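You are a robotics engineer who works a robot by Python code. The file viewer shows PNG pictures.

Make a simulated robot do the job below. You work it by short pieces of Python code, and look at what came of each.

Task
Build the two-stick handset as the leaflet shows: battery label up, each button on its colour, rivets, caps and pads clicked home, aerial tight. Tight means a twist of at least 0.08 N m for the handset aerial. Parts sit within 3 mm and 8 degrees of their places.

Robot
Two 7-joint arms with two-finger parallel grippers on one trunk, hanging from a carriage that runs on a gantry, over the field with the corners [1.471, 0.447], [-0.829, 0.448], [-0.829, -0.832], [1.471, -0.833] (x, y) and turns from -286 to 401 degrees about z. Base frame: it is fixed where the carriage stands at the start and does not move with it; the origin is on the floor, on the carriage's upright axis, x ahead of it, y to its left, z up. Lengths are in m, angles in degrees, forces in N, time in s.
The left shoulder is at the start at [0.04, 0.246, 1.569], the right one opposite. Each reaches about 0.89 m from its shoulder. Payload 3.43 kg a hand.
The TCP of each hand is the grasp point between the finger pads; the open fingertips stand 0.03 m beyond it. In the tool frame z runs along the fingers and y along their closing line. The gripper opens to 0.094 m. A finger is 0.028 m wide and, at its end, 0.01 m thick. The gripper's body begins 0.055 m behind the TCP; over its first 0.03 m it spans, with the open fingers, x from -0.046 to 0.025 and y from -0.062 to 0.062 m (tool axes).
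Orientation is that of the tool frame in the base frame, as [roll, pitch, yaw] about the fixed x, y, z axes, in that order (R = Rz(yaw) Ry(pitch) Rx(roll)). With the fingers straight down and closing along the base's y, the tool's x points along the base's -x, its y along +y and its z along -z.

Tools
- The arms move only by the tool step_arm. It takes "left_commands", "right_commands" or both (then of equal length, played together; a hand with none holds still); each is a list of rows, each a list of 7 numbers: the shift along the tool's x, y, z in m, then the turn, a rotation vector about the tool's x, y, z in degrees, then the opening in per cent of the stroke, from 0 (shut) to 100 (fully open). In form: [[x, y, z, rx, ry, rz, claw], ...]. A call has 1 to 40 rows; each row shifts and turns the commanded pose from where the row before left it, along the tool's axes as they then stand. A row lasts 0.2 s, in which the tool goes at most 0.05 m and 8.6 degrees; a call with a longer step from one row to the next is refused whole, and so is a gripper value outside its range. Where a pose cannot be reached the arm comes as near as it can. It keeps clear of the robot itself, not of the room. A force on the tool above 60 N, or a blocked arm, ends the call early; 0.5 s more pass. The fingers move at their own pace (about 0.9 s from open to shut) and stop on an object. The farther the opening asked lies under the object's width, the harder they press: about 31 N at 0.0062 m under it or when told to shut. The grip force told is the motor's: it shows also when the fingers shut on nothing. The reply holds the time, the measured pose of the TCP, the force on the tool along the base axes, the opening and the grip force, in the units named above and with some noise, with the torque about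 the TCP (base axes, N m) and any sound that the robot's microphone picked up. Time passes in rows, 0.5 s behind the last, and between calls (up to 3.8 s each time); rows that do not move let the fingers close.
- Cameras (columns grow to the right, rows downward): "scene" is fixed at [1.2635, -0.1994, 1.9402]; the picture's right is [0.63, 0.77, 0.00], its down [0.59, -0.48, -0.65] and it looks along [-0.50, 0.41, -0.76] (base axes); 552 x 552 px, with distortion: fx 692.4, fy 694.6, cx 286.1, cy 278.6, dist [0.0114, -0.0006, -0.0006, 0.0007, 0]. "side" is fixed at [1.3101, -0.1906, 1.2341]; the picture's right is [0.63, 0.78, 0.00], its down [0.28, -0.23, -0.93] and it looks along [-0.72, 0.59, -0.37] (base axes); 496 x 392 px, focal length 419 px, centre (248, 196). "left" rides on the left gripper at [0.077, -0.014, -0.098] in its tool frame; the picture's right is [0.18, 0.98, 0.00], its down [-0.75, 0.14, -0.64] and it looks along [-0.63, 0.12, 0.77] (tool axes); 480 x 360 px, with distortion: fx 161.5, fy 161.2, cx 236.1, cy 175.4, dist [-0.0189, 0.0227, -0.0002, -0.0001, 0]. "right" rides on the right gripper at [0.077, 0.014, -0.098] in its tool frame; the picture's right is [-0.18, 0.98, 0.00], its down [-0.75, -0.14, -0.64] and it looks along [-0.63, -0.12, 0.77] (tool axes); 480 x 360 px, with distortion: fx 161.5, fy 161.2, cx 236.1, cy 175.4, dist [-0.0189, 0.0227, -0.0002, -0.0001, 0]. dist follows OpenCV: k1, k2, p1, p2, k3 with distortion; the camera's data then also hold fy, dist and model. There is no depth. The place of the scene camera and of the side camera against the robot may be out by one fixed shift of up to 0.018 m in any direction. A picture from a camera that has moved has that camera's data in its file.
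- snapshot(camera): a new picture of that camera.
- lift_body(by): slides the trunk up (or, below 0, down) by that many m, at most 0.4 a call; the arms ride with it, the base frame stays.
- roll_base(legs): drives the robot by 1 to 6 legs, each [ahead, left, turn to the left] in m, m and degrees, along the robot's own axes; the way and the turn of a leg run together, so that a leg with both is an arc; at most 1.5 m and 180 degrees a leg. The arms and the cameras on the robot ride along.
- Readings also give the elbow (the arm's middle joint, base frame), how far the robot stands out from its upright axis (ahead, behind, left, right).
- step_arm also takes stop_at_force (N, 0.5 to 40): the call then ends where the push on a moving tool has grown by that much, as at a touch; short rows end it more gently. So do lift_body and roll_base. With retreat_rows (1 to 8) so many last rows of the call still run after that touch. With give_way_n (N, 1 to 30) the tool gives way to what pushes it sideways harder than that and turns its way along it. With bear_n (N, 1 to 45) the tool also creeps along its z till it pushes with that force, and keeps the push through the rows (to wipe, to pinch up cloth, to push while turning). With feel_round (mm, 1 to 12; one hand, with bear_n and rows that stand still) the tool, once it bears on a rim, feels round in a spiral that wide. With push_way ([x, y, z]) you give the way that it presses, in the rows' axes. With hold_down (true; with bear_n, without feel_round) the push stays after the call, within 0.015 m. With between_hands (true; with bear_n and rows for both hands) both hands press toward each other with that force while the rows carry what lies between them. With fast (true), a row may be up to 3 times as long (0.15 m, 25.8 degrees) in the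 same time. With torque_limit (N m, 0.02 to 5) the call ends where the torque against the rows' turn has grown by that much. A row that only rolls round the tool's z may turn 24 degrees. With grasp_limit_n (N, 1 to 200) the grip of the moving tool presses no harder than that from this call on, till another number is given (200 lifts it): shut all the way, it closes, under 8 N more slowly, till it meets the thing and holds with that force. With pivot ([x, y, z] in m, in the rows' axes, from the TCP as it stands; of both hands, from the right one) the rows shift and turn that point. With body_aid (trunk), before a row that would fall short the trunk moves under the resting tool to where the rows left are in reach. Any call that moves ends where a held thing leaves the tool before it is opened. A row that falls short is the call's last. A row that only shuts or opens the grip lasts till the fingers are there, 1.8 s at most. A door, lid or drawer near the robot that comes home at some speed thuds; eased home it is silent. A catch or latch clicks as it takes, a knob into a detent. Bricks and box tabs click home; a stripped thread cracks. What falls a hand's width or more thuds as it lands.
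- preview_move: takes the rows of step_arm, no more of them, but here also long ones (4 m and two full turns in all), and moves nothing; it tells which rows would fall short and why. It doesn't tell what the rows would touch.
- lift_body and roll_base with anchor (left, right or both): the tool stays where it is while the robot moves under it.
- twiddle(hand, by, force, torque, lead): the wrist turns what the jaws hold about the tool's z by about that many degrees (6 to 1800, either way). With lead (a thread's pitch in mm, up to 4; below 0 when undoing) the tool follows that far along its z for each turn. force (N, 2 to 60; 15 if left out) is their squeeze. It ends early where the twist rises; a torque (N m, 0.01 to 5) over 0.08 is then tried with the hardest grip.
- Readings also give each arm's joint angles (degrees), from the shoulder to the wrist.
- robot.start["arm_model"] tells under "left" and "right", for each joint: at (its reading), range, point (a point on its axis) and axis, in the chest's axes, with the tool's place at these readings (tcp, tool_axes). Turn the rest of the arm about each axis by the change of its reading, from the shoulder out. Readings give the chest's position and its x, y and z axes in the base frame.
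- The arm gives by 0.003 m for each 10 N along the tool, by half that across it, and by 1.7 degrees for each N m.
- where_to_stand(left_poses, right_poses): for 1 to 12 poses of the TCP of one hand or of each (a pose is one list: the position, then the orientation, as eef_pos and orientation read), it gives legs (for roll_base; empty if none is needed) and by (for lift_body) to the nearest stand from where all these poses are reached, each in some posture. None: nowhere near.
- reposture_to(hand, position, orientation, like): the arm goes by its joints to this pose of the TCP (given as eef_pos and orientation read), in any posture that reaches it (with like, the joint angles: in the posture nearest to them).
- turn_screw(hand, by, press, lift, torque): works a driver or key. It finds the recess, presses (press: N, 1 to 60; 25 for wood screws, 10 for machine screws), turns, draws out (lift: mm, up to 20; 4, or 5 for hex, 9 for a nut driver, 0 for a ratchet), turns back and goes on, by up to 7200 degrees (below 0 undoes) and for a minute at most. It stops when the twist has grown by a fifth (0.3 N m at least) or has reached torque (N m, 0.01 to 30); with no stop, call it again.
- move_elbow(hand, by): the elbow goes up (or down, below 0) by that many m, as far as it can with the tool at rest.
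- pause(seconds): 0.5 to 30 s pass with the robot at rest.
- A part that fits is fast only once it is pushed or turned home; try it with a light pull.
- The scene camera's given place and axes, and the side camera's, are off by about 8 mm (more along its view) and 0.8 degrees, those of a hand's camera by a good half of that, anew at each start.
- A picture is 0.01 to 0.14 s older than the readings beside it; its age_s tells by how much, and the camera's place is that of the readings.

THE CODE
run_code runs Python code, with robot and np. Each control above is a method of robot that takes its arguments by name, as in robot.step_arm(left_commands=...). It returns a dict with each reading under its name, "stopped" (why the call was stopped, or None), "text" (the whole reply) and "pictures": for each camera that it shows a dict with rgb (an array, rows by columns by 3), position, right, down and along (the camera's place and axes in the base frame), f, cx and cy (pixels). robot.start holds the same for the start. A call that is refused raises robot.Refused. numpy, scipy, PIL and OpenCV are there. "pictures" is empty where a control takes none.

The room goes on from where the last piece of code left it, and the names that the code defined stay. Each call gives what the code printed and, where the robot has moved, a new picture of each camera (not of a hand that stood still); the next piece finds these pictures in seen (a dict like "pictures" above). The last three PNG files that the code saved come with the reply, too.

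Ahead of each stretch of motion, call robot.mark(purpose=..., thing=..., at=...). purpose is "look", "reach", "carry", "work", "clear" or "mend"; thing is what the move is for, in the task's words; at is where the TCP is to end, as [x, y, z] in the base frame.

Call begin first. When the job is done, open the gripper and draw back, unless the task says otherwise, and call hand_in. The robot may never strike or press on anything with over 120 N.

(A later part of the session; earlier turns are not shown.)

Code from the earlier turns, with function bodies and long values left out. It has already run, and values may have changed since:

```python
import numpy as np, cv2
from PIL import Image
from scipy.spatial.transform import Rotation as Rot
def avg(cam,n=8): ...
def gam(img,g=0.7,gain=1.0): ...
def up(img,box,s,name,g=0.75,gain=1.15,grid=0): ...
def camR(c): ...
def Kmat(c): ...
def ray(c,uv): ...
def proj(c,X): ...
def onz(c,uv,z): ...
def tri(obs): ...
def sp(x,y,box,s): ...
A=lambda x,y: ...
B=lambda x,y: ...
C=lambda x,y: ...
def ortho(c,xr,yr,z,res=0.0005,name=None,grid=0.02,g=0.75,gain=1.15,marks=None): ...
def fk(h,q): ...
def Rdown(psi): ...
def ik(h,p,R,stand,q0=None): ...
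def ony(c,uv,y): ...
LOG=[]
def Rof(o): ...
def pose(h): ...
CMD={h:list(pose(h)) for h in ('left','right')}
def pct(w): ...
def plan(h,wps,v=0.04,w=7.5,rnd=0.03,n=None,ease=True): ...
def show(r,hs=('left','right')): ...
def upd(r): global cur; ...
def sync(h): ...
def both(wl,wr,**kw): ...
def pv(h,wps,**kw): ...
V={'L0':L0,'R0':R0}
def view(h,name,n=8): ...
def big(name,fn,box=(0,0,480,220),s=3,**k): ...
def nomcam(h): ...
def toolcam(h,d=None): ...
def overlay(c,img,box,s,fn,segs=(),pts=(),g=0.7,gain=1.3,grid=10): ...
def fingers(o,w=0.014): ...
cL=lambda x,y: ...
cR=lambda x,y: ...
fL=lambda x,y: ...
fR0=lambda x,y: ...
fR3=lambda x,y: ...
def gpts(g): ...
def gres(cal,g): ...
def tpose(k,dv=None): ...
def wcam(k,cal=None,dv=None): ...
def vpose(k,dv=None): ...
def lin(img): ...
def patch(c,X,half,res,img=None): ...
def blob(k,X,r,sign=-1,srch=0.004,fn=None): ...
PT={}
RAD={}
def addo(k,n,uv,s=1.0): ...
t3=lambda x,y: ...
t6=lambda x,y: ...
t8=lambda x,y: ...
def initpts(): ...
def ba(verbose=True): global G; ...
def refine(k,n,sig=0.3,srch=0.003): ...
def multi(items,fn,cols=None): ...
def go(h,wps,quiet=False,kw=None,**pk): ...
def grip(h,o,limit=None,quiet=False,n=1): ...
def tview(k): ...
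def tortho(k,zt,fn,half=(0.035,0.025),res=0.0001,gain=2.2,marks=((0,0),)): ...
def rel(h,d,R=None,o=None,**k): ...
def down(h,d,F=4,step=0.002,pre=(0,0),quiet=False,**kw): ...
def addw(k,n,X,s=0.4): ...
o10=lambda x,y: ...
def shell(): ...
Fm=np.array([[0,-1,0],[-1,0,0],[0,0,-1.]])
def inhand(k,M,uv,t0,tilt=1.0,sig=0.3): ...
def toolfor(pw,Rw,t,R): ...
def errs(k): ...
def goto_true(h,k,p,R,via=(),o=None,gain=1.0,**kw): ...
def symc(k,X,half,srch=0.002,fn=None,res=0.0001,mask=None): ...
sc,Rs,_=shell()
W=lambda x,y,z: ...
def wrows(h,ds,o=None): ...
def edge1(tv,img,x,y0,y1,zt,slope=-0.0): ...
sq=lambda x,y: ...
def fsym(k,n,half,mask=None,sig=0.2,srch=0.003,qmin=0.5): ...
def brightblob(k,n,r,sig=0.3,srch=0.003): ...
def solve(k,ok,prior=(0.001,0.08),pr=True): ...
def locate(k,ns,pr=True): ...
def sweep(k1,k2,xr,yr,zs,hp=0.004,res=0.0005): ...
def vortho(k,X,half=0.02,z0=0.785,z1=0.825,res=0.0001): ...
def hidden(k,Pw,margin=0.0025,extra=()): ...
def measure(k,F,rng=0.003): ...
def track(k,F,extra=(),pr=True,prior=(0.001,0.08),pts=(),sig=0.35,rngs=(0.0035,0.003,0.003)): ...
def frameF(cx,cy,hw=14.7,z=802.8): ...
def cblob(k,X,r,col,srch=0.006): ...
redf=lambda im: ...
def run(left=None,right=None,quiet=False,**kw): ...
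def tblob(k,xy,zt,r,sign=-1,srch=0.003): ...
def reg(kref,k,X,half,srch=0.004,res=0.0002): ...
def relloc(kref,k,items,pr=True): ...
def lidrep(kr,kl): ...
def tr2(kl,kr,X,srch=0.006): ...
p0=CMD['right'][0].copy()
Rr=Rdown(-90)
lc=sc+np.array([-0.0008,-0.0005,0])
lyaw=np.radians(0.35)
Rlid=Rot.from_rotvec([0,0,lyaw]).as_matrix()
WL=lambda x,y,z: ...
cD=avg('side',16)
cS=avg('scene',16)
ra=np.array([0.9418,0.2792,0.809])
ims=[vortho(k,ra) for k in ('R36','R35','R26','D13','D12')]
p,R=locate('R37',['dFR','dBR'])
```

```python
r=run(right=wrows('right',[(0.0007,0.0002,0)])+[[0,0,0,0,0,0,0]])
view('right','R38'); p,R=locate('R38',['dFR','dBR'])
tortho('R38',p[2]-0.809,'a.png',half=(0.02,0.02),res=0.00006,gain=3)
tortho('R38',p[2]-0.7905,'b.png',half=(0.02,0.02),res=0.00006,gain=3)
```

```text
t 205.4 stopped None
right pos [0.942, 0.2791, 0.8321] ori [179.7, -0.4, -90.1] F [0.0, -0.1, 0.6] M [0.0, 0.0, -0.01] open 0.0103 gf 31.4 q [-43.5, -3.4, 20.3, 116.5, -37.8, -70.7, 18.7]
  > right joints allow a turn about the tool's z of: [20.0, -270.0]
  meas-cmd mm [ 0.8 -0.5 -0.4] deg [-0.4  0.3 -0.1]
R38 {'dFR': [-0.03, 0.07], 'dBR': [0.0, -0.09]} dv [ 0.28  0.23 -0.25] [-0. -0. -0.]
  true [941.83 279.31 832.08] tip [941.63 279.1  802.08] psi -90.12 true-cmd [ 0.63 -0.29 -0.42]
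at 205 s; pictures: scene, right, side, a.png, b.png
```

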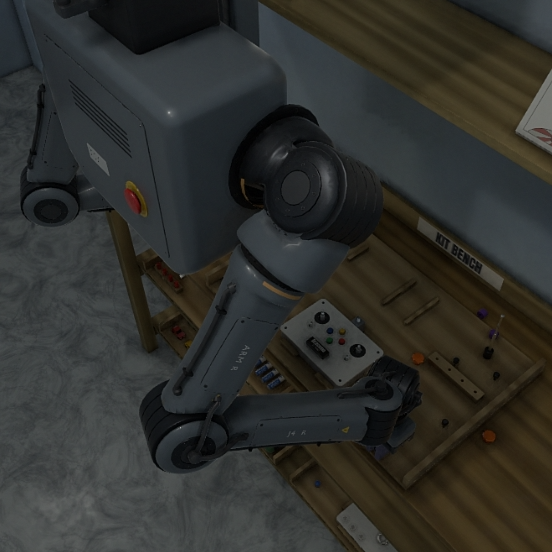

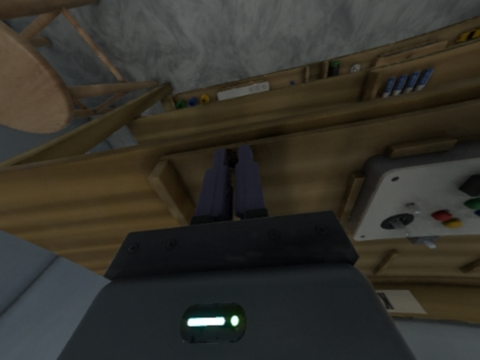

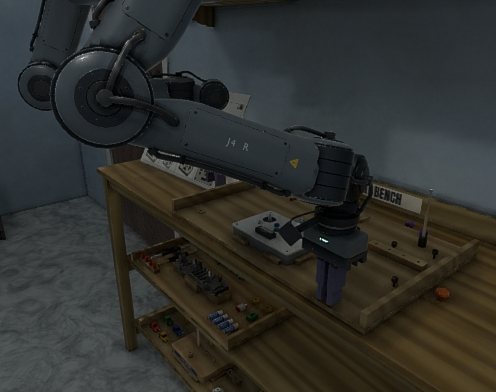

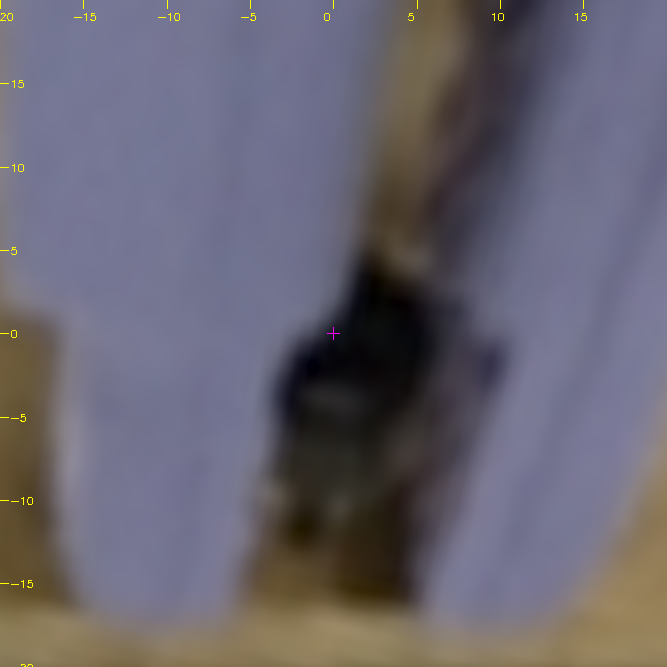

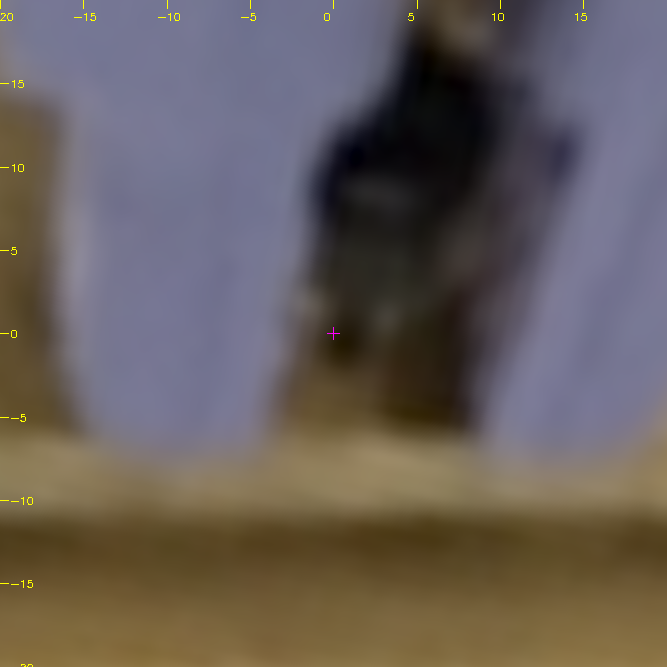

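```python
def tipof(k,t):
    p,R=vpose(k); return p+R@(Fm.T@np.array([t[0]/1000,t[1]/1000,-t[2]/1000]))
tr=(0.5,0.0,41.6); print(tipof('R38',tr))
H=PT['dFR']; p0=CMD['right'][0].copy()
robot.mark(purpose='carry',thing='rivet',at=[H[0],H[1],0.848])
r=go('right',[(p0+[0,0,0.03],Rr,0),(np.array([0.86,0.305,0.876]),Rr,0),(np.r_[H[:2],0.878],Rr,0),(np.r_[H[:2],0.868],Rr,0)])
view('right','R39'); p,R=locate('R39',['dFL','dFR','dBL'])
print('tip-hole',np.round((tipof('R39',tr)-H)*1000,2))
big('R39','a.png')
multi([('R39',(H[0]-0.015,H[0]+0.015),(H[1]-0.015,H[1]+0.02),z,0.00006,dict(marks=[H])) for z in (0.8172,float(tipof('R39',tr)[2]))],'b.png')
```

```text
[0.94205014 0.2790118  0.79047647]
t 207.1 stopped None
right pos [0.8004, 0.3183, 0.8671] ori [179.7, -0.2, -90.1] F [-0.8, 0.0, 0.4] M [0.0, 0.0, -0.01] open 0.0103 gf 31.0 q [-36.4, 16.5, -17.7, 121.7, -18.8, -81.9, 42.5]
  > right joints allow a turn about the tool's z of: [240.0, -310.0]
  meas-cmd mm [-0.7  0.5 -0.9] deg [-0.2  0.3 -0.1]
R39 {'dFL': [0.15, -0.21], 'dFR': [-0.16, 0.56], 'dBL': [-0.24, -0.1]} dv [ 1.17 -0.1   0.53] [-0.01 -0.02  0.02]
  true [801.83 318.14 868.39] tip [801.67 318.02 838.39] psi -90.12 true-cmd [0.74 0.35 0.39]
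tip-hole [1.01 0.18 9.58]
at 207 s; pictures: scene, right, side, a.png, b.png
```

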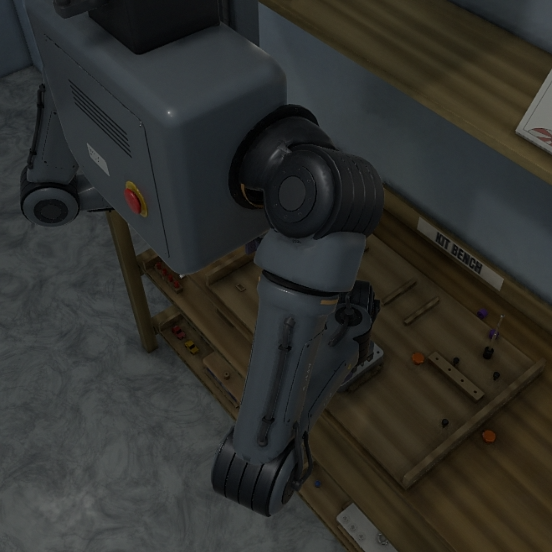

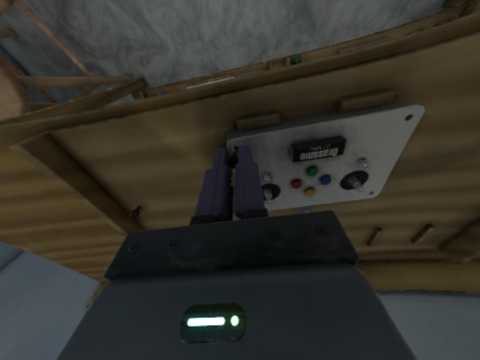

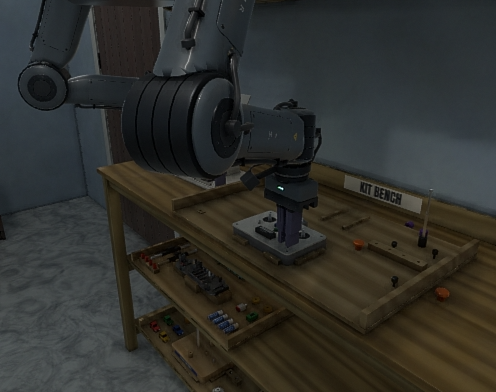

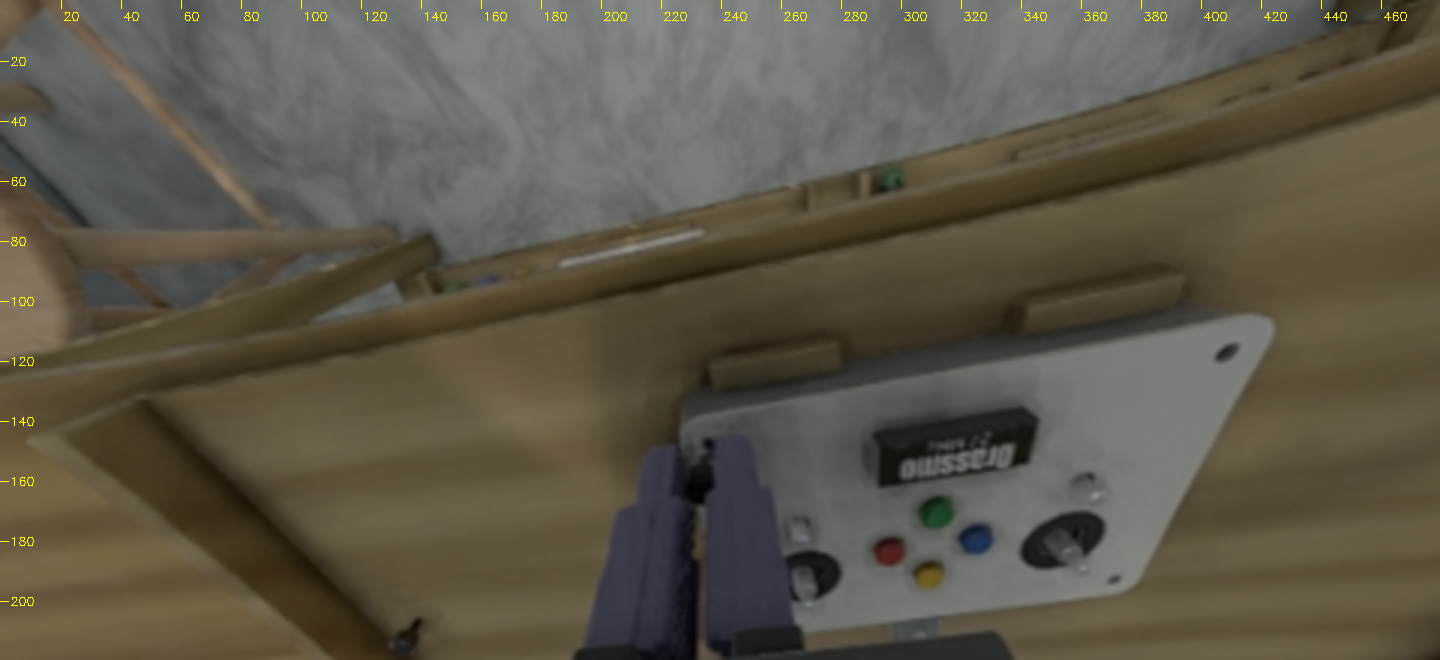

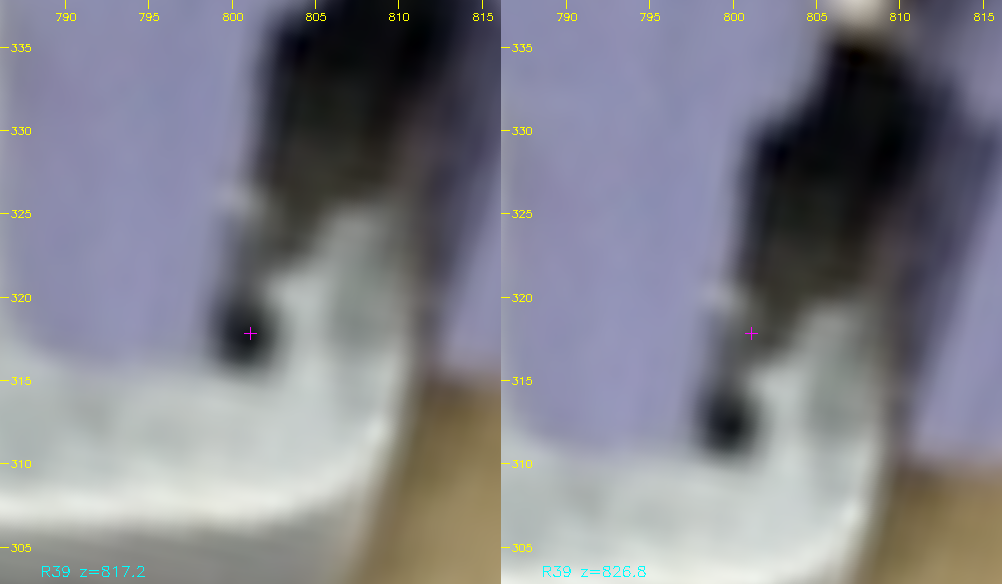

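```python
r=rel('right',(-0.0012,-0.0001,-0.0078),v=0.04)
view('right','R40'); p,R=locate('R40',['dFL','dBL'])
p2,R2=relloc('R39','R40',{'m1':(WL(52.3,-8,817.2),0.006),'m2':(WL(20,-35,827),0.006),'m3':(WL(0,-5.5,823),0.007),'m4':(PT['dFL'],0.005),'m5':(WL(76,-68,797.5),0.005)})
print('tip-hole',np.round((tipof('R40',tr)-H)*1000,2))
multi([('R40',(H[0]-0.015,H[0]+0.015),(H[1]-0.015,H[1]+0.02),z,0.00006,dict(marks=[H])) for z in (0.8172,)],'b.png')
```

```text
t 207.7 stopped None
right pos [0.8005, 0.3182, 0.8616] ori [179.5, -0.2, -90.2] F [-0.2, 0.2, 0.8] M [0.02, -0.01, 0.0] open 0.0103 gf 31.0 q [-35.7, 17.5, -18.8, 120.4, -18.2, -80.8, 43.3]
  > right joints allow a turn about the tool's z of: [220.0, -320.0]
  meas-cmd mm [0.6 0.5 1.4] deg [-0.2  0.5 -0.2]
R40 {'dFL': [-0.1, -0.0], 'dBL': [0.06, -0.04]} dv [ 0.47  0.12 -0.58] [ 0.   -0.01  0.  ]
  true [800.63 317.3  860.75] tip [800.39 317.18 830.75] psi -90.16 true-cmd [ 0.73 -0.39  0.55]
R40 {'m1': [-0.17, 0.21], 'm2': [0.15, 0.0], 'm3': [0.09, -0.14], 'm4': [-0.11, -0.05], 'm5': [0.02, 0.02]} dv [ 0.28  0.47 -0.64] [ 0.01 -0.04  0.01]
  true [800.44 317.65 860.7 ] tip [800.22 317.53 830.7 ] psi -90.15 true-cmd [ 0.55 -0.05  0.5 ]
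tip-hole [-0.46 -0.31  1.9 ]
at 208 s; pictures: scene, right, side, b.png
```

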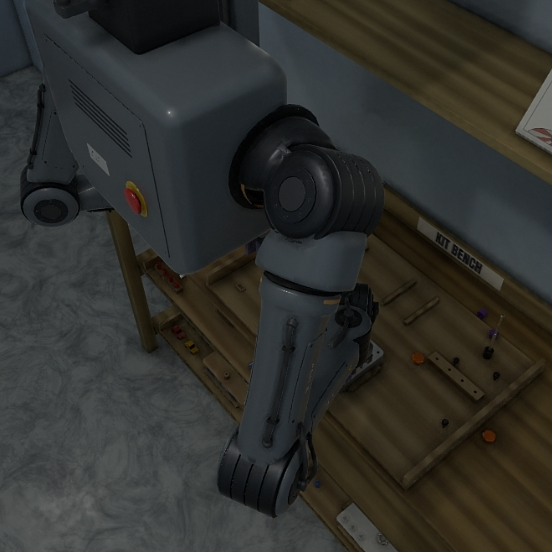

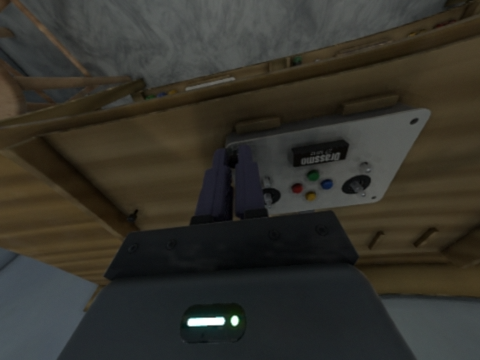

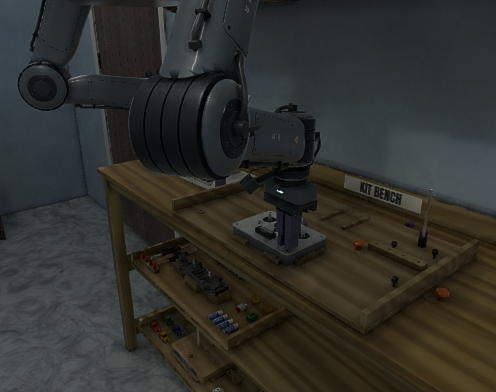

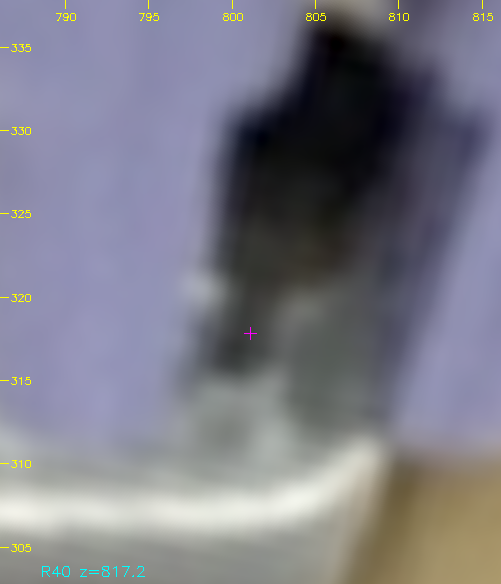

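```python
robot.mark(purpose='work',thing='rivet',at=[H[0],H[1],0.848])
r=down('right',0.014,F=6,step=0.002,pre=(0.0001,0.0003))
view('right','R41'); p,R=locate('R41',['dFL','dBL'])
print('tip-hole',np.round((tipof('R41',tr)-H)*1000,2))
```

```text
t 209.4 stopped None
right pos [0.8, 0.3178, 0.8505] ori [179.7, 0.0, -90.1] F [0.2, -1.0, 3.7] M [0.04, -0.06, -0.01] open 0.0103 gf 30.7 q [-34.4, 18.9, -20.6, 118.0, -17.0, -78.9, 44.2]
  > right joints allow a turn about the tool's z of: [190.0, -340.0]
  meas-cmd mm [ 0.  -0.2  4.3] deg [ 0.   0.3 -0.1]
R41 {'dFL': [-0.22, 0.03], 'dBL': [0.32, -0.11]} dv [ 0.44  0.37 -1.3 ] [ 0.01 -0.02  0.01]
  true [800.52 318.04 848.62] tip [800.38 317.97 818.62] psi -90.1 true-cmd [0.53 0.04 2.42]
tip-hole [ -0.26   0.15 -10.18]
at 209 s; pictures: scene, right, side
```

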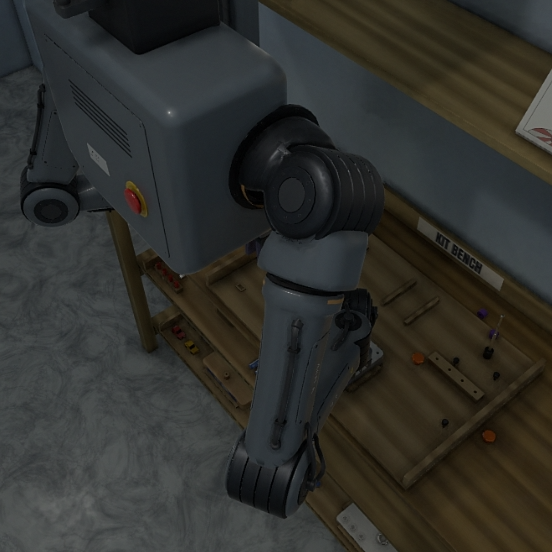

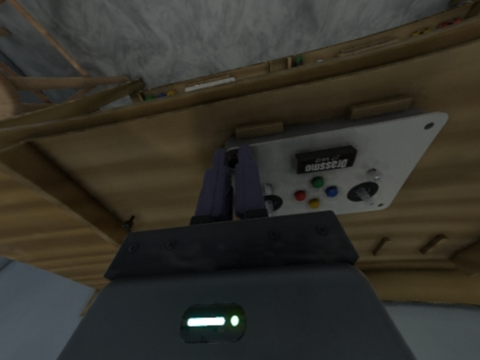

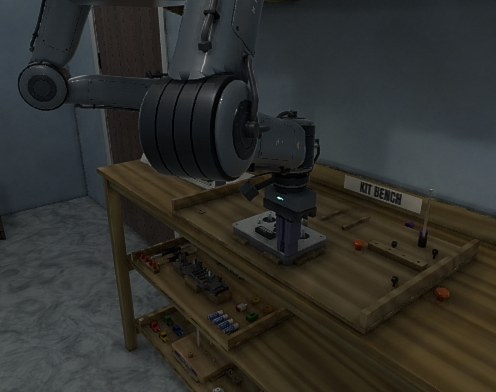

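```python
r=down('right',0.008,F=20,step=0.001)
print(r['text'])
view('right','R42'); p,R=locate('R42',['dFL','dBL'])
print('tip-hole',np.round((tipof('R42',tr)-H)*1000,2))
```

```text
t 211.5 stopped stopped in row 8 (right hand): the force on the tool changed by as much as was asked; the commanded pose now lies on the row's line, as far along as the tool got
right pos [0.7998, 0.3182, 0.8506] ori [179.7, -0.1, -90.1] F [0.3, 0.8, 1.9] M [-0.01, -0.03, 0.01] open 0.0103 gf 30.6 q [-34.5, 18.6, -20.3, 118.1, -17.1, -79.1, 43.9]
  > right joints allow a turn about the tool's z of: [180.0, -340.0]
  > stopped in row 8 (right hand): the force on the tool changed by as much as was asked; the commanded pose now lies on the row's line, as far along as the tool got
  meas-cmd mm [0. 0. 0.] deg [-0.1  0.3 -0.1]
t: 211.5
left_eef_pos: [0.4843, 0.3696, 0.89]
left_orientation: [180.0, -0.3, -90.0]
left_contact_force: [-1.2, 0.4, 1.1]
left_moment: [-0.02, 0.0, 0.0]
left_opening: 0.029
left_gripper_force: 0.0
left_joint angles: [-28.3, 12.5, -22.1, 120.7, -5.3, -90.2, 30.8]
left_elbow: [0.3221, 0.0485, 1.1133]
right_eef_pos: [0.7998, 0.3182, 0.8506]
right_orientation: [179.7, -0.1, -90.1]
right_contact_force: [0.3, 0.8, 1.9]
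right_moment: [-0.01, -0.03, 0.01]
right_opening: 0.0103
right_gripper_force: 30.6
right_joint angles: [-34.5, 18.6, -20.3, 118.1, -17.1, -79.1, 43.9]
right_elbow: [0.9745, 0.0188, 1.137]
right joints allow a turn about the tool's z of: [180.0, -340.0]
trunk travel left (down, up): [-0.573, 0.208]
robot x, y, heading: [0.6307, 0.1373, 90.0]
stands out: [0.284, 0.198, 0.377, 0.416]
chest position: [0.6299, 0.1398, 1.4196]
chest axes: [[0.0039, 1.0, 0.0], [-1.0, 0.0039, -0.0001], [-0.0001, 0.0, 1.0]]
stopped in row 8 (right hand): the force on the tool changed by as much as was asked; the commanded pose now lies on the row's line, as far along as the tool got
R42 {'dFL': [-0.2, 0.04], 'dBL': [0.28, -0.13]} dv [ 0.38  0.3  -1.29] [ 0.01 -0.02  0.01]
  true [800.21 318.29 848.68] tip [800.06 318.18 818.68] psi -90.1 true-cmd [ 0.41  0.09 -1.92]
tip-hole [ -0.58   0.34 -10.12]
at 212 s; pictures: scene, side
```

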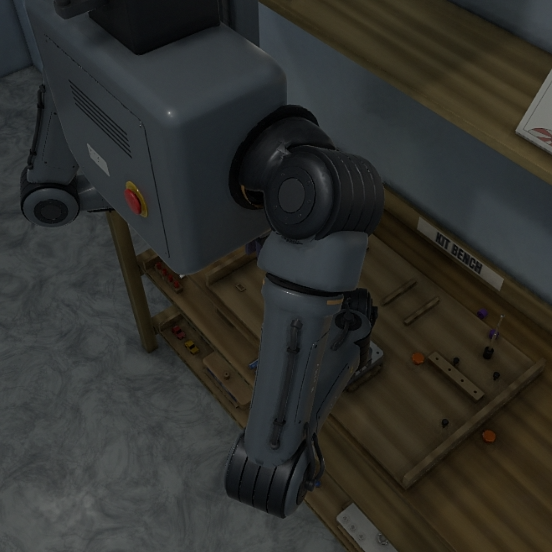

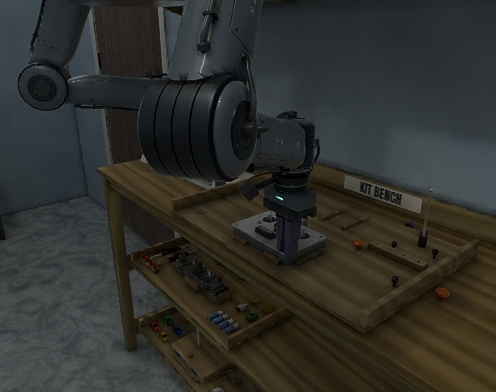

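```python
print(list(r.keys()))
cD=avg('side',16); cD['hand']='side'; V['D14']=cD
up(cD['rgb'],(255,215,330,275),14,'c.png',grid=10,gain=1.8)
tortho('R42',0.0315,'a.png',half=(0.02,0.025),res=0.00006,gain=3)
tortho('R39',0.0315,'b.png',half=(0.02,0.025),res=0.00006,gain=3)
```

```text
['stopped', 'text', 't', 'left_eef_pos', 'left_orientation', 'left_contact_force', 'left_moment', 'left_opening', 'left_gripper_force', 'left_joint angles', 'left_elbow', 'right_eef_pos', 'right_orientation', 'right_contact_force', 'right_moment', 'right_opening', 'right_gripper_force', 'right_joint angles', 'right_elbow', "right joints allow a turn about the tool's z of", 'trunk travel left (down, up)', 'robot x, y, heading', 'stands out', 'chest position', 'chest axes', 'stopped in row 8 (right hand)', 'pictures']
at 212 s; pictures: c.png, a.png, b.png
```

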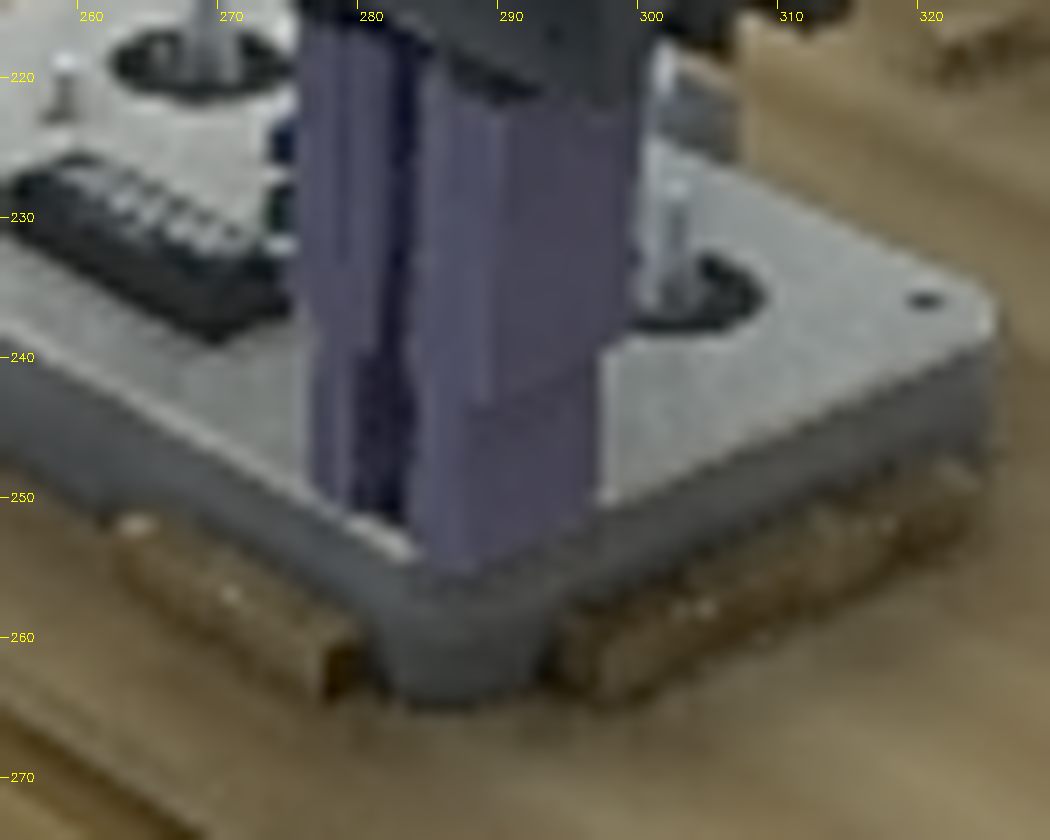

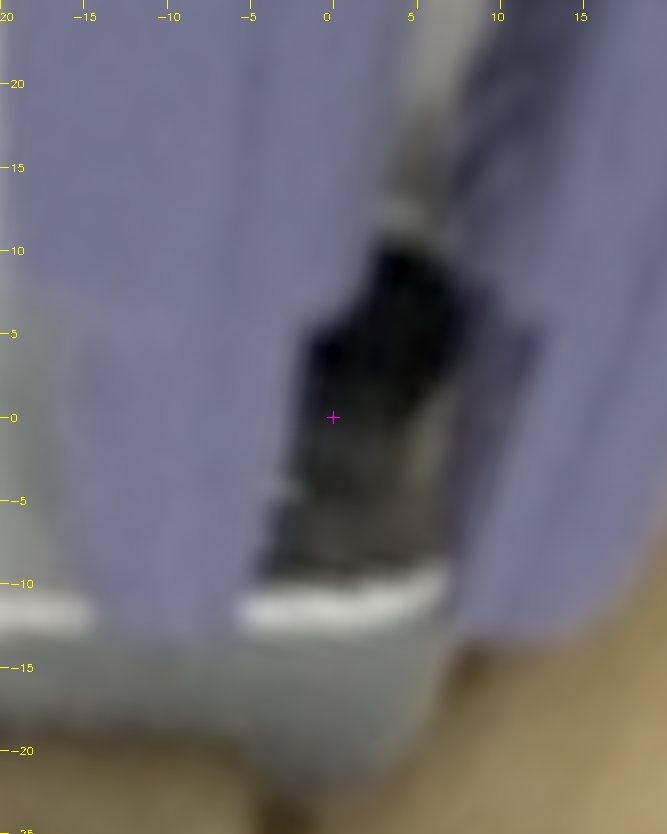

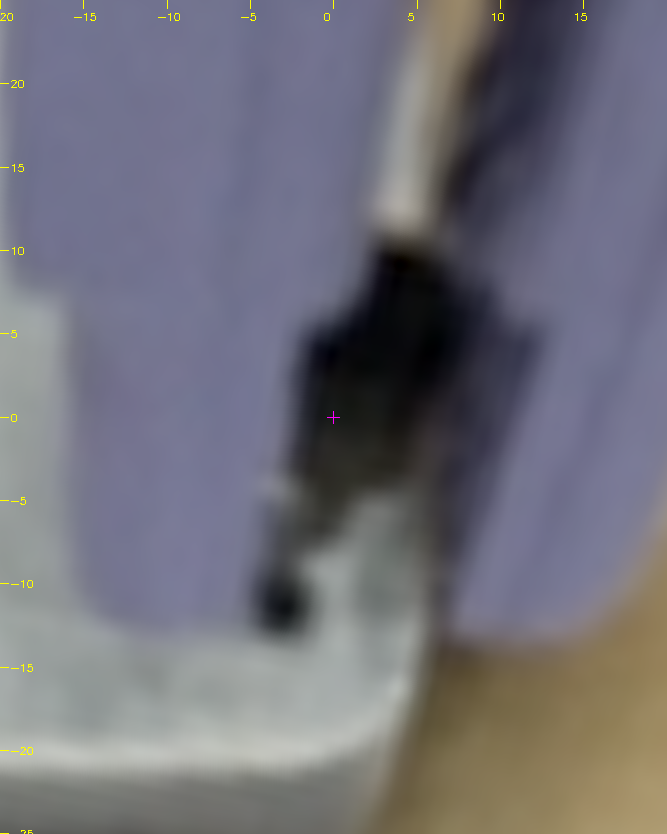

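```python
import re
for i,x in enumerate(LOG):
    for ln in x['text'].split('\n'):
        if re.search('sound|click|thud|heard|micro',ln): print(i,x.get('t'),ln)
robot.mark(purpose='work',thing='rivet',at=[H[0],H[1],0.851])
r=run(right=wrows('right',[(0,0,0.001)]*3+[(0,0,0)]*3))
view('right','R43'); 
p,R=relloc('R42','R43',{'j%d'%i:(WL(x,-67.5,797.5),0.005) for i,x in enumerate((-74.6,-29.6,30.9,76.4))})
for n,X,h in (('blockR',WL(20,-35,827),0.006),('shaftR',WL(52.3,-8,817.2),0.006),('FL',PT['dFL'],0.005),('ringR',WL(45,22,817.2),0.008)):
    Y,q=reg('R42','R43',X,h); print(n,None if Y is None else np.round((Y-X)*1000,2),round(q,2))
tortho('R43',0.0315,'a.png',half=(0.02,0.025),res=0.00006,gain=3)
cD=avg('side',16); cD['hand']='side'; V['D15']=cD
up(cD['rgb'],(255,215,330,275),14,'c.png',grid=10,gain=1.8)
```

```text
t 212.8 stopped None
right pos [0.8008, 0.3161, 0.8526] ori [179.7, -0.1, -90.1] F [0.4, 0.1, -0.5] M [0.0, -0.01, -0.02] open 0.0103 gf 31.3 q [-34.9, 18.3, -19.8, 118.6, -17.5, -79.3, 43.6]
  > right joints allow a turn about the tool's z of: [190.0, -340.0]
  meas-cmd mm [ 1.  -2.1 -1. ] deg [-0.1  0.3 -0.1]
R43 {'j0': [-0.04, -0.22], 'j1': [-0.03, 0.08], 'j2': [-0.09, 0.13], 'j3': [0.24, 0.02]} dv [-0.17  1.72 -1.21] [ 0.01 -0.02  0.03]
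  true [800.84 317.75 851.42] tip [800.65 317.66 821.42] psi -90.1 true-cmd [ 1.04 -0.45 -2.18]
blockR [0.23 0.22 0.  ] 0.97
shaftR [-0.01 -0.05  0.  ] 0.92
FL [-0.14  0.11  0.  ] 0.99
ringR [-0.41  0.09  0.  ] 0.83
at 213 s; pictures: scene, side, a.png, c.png
```

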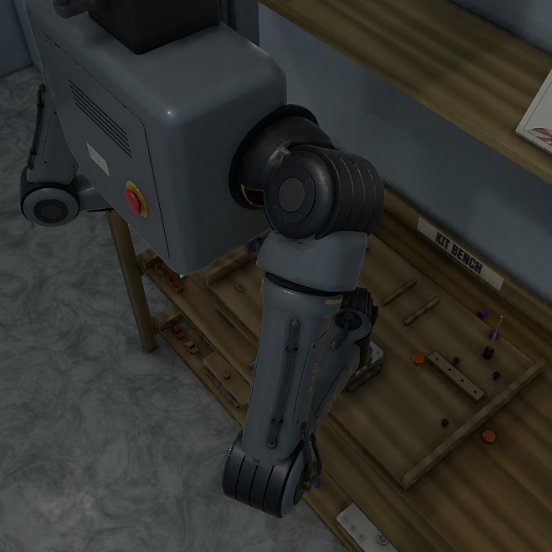

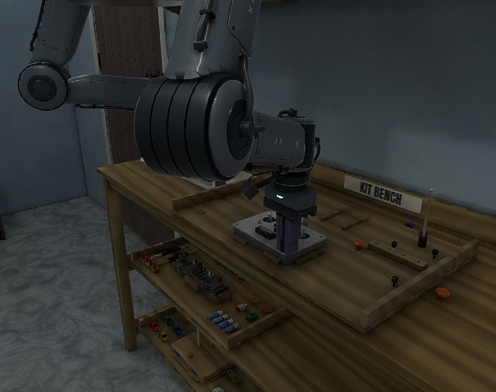

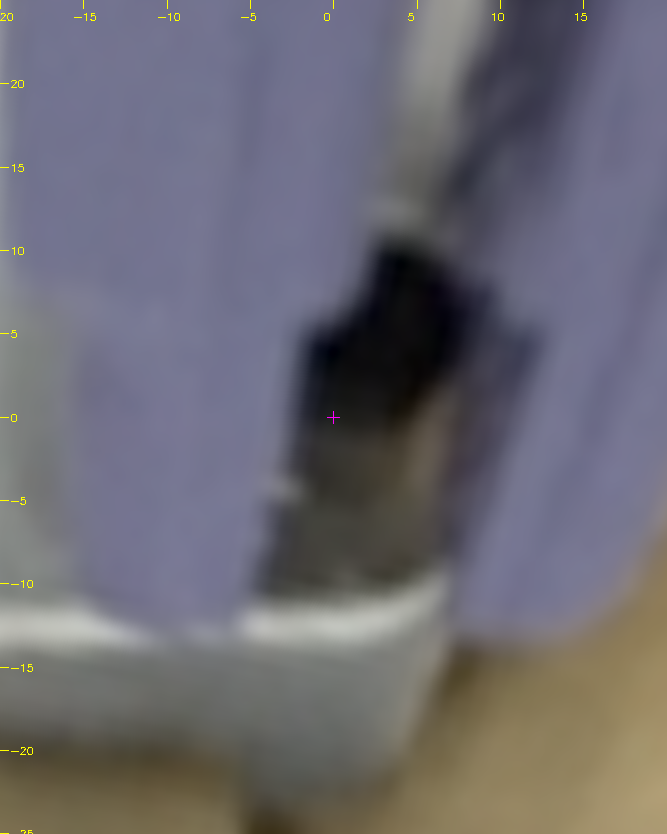

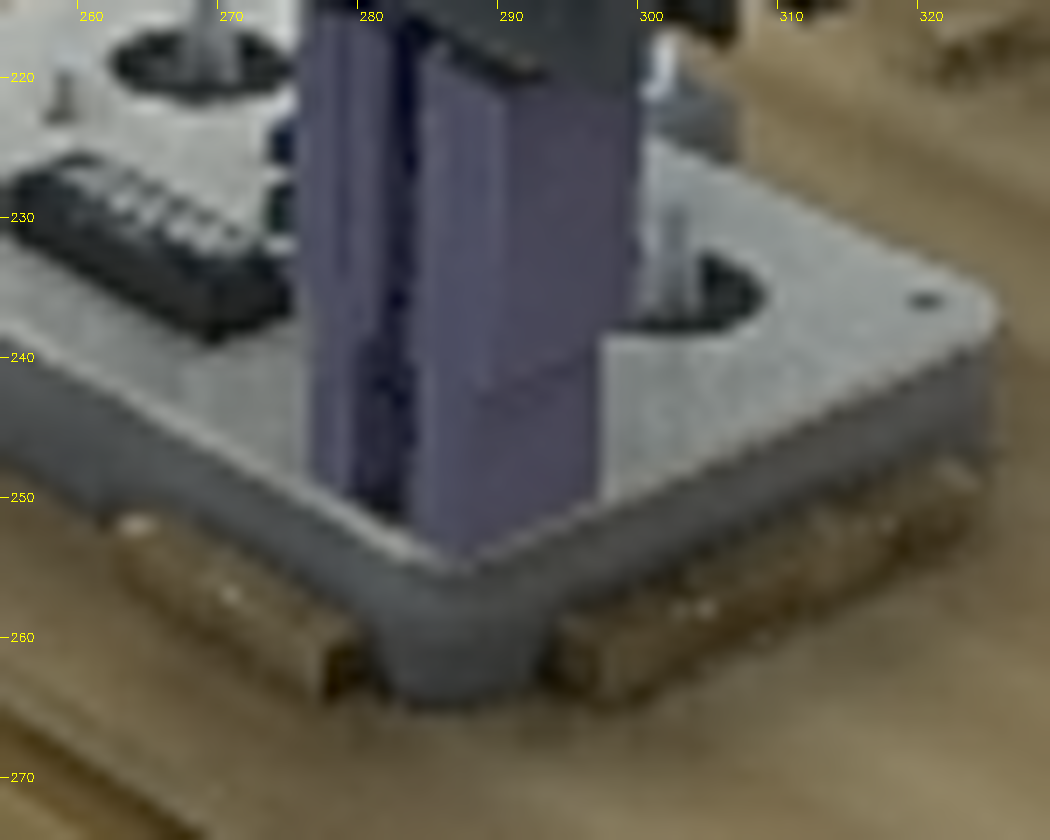

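```python
robot.mark(purpose='mend',thing='rivet',at=[H[0],H[1],0.851])
r=grip('right',pct(0.018))
view('right','R44')
p,R=relloc('R43','R44',{'j%d'%i:(WL(x,-67.5,797.5),0.005) for i,x in enumerate((-74.6,-29.6,30.9))})
tortho('R44',0.0315,'a.png',half=(0.02,0.025),res=0.00006,gain=3)
ims=[vortho(k,np.r_[X[:2],0],z0=z0,z1=z0+0.04) for k,X,z0 in (('R37',np.array([0.9421,0.279]),0.785),('R44',H,0.785+0.0147))]
Image.fromarray(np.hstack(ims)).save('b.png')
cD=avg('side',16); cD['hand']='side'; V['D16']=cD
up(cD['rgb'],(255,215,330,275),14,'c.png',grid=10,gain=1.8)
```

```text
t 213.6 stopped None
right pos [0.8008, 0.3161, 0.8526] ori [179.7, -0.1, -90.1] F [0.7, 0.2, 0.8] M [0.0, 0.0, -0.03] open 0.0184 gf 0.0 q [-34.9, 18.3, -19.8, 118.6, -17.5, -79.4, 43.6]
  > right joints allow a turn about the tool's z of: [190.0, -340.0]
  meas-cmd mm [ 1.  -2.1 -1. ] deg [-0.1  0.3 -0.1]
R44 {'j0': [-0.19, -0.05], 'j1': [0.19, 0.03], 'j2': [0.04, 0.03]} dv [-0.01  1.62 -1.15] [ 0.01 -0.03 -0.01]
  true [800.99 317.65 851.49] tip [800.81 317.56 821.49] psi -90.14 true-cmd [ 1.19 -0.55 -2.11]
at 214 s; pictures: scene, right, side, a.png, b.png, c.png
```

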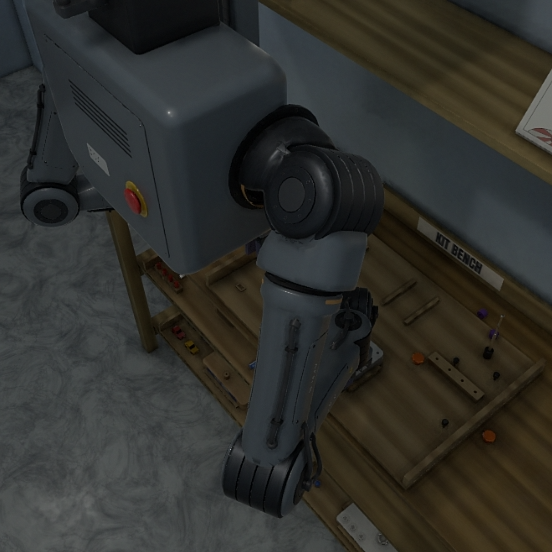

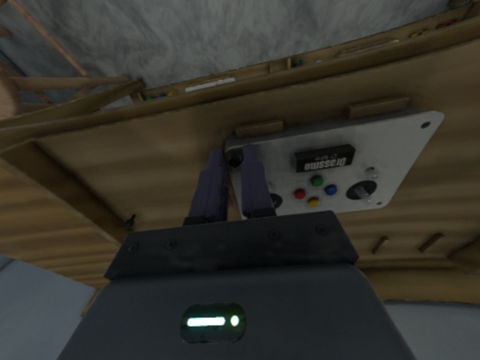

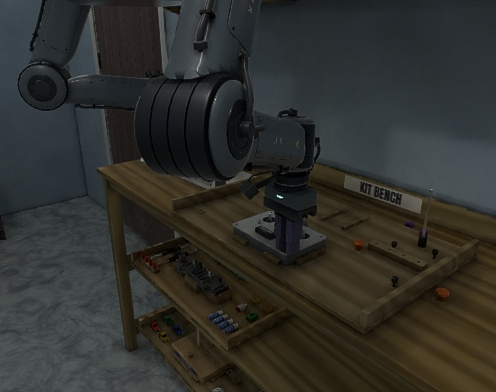

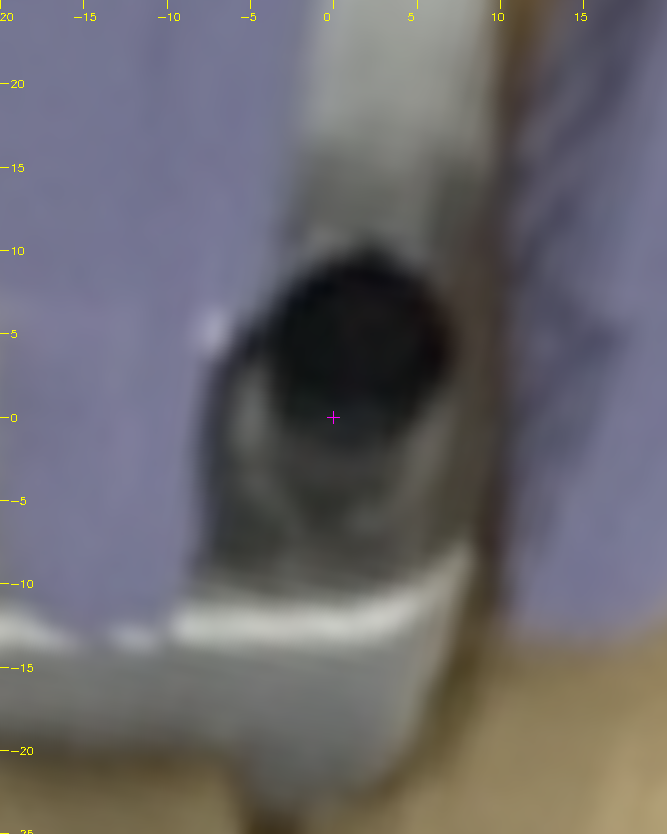

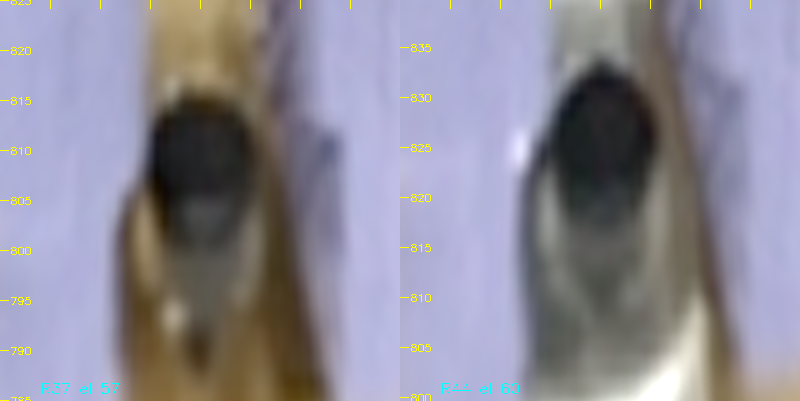

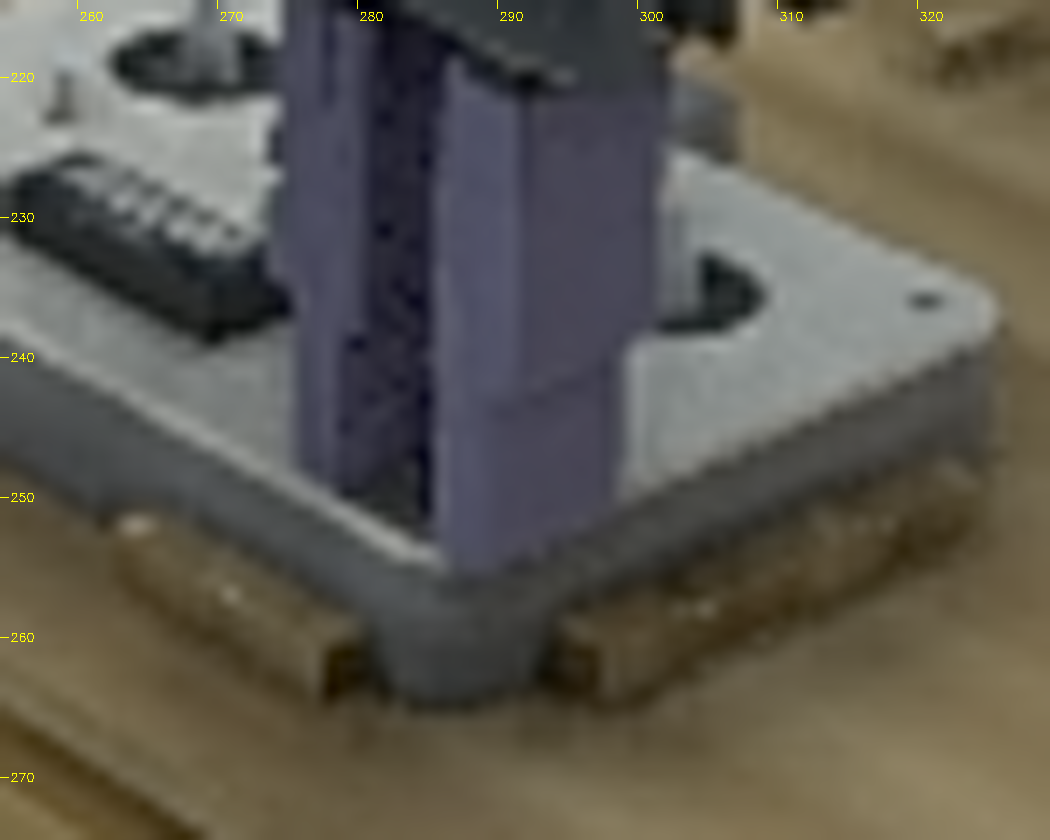

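```python
robot.mark(purpose='work',thing='rivet',at=[H[0],H[1],0.850])
r=run(right=wrows('right',[(-0.0003,0.0003,-0.0007)])+[[0,0,0,0,0,0,0]])
view('right','R45'); p,R=relloc('R43','R45',{'j%d'%i:(WL(x,-67.5,797.5),0.005) for i,x in enumerate((-74.6,-29.6,30.9))})
r=down('right',0.016,F=32,step=0.002)
view('right','R46'); p,R=relloc('R43','R46',{'j%d'%i:(WL(x,-67.5,797.5),0.005) for i,x in enumerate((-74.6,-29.6,30.9))})
tortho('R45',0.0315,'a.png',half=(0.02,0.025),res=0.00006,gain=3)
tortho('R46',0.0315,'b.png',half=(0.02,0.025),res=0.00006,gain=3)
```

```text
t 214.5 stopped None
right pos [0.7997, 0.318, 0.8505] ori [179.7, -0.1, -90.1] F [1.5, 1.1, 0.0] M [0.0, -0.02, 0.02] open 0.0101 gf 31.0 q [-34.6, 18.3, -20.0, 118.3, -17.3, -79.3, 43.7]
  > right joints allow a turn about the tool's z of: [190.0, -340.0]
  meas-cmd mm [ 0.2 -0.5 -2.4] deg [-0.1  0.3 -0.1]
R45 {'j0': [-0.23, -0.04], 'j1': [0.5, -0.09], 'j2': [-0.03, 0.13]} dv [-0.06  0.38 -0.87] [ 0.   -0.03  0.  ]
  true [799.88 318.5  850.02] tip [799.7  318.41 820.02] psi -90.17 true-cmd [ 0.38  0.   -2.88]
t 216.7 stopped stopped in row 8 (right hand): the force on the tool changed by as much as was asked; the commanded pose now lies on the row's line, as far along as the tool got
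right pos [0.8011, 0.3173, 0.8495] ori [179.8, -0.2, -90.0] F [3.2, -0.3, -0.3] M [0.04, -0.08, 0.05] open 0.0104 gf 31.4 q [-34.3, 18.7, -20.6, 118.0, -16.9, -79.2, 43.8]
  > right joints allow a turn about the tool's z of: [190.0, -340.0]
  > heard: snap
  > stopped in row 8 (right hand): the force on the tool changed by as much as was asked; the commanded pose now lies on the row's line, as far along as the tool got
  meas-cmd mm [0. 0. 0.] deg [-0.2  0.2 -0. ]
R46 {'j0': [-0.13, 0.03], 'j1': [0.12, 0.06], 'j2': [0.06, -0.12]} dv [-0.4   0.93 -1.44] [ 0.01 -0.02 -0.03]
  true [800.47 318.63 848.09] tip [800.36 318.51 818.09] psi -90.12 true-cmd [-0.63  1.33 -1.41]
at 217 s; pictures: scene, right, side, a.png, b.png
```

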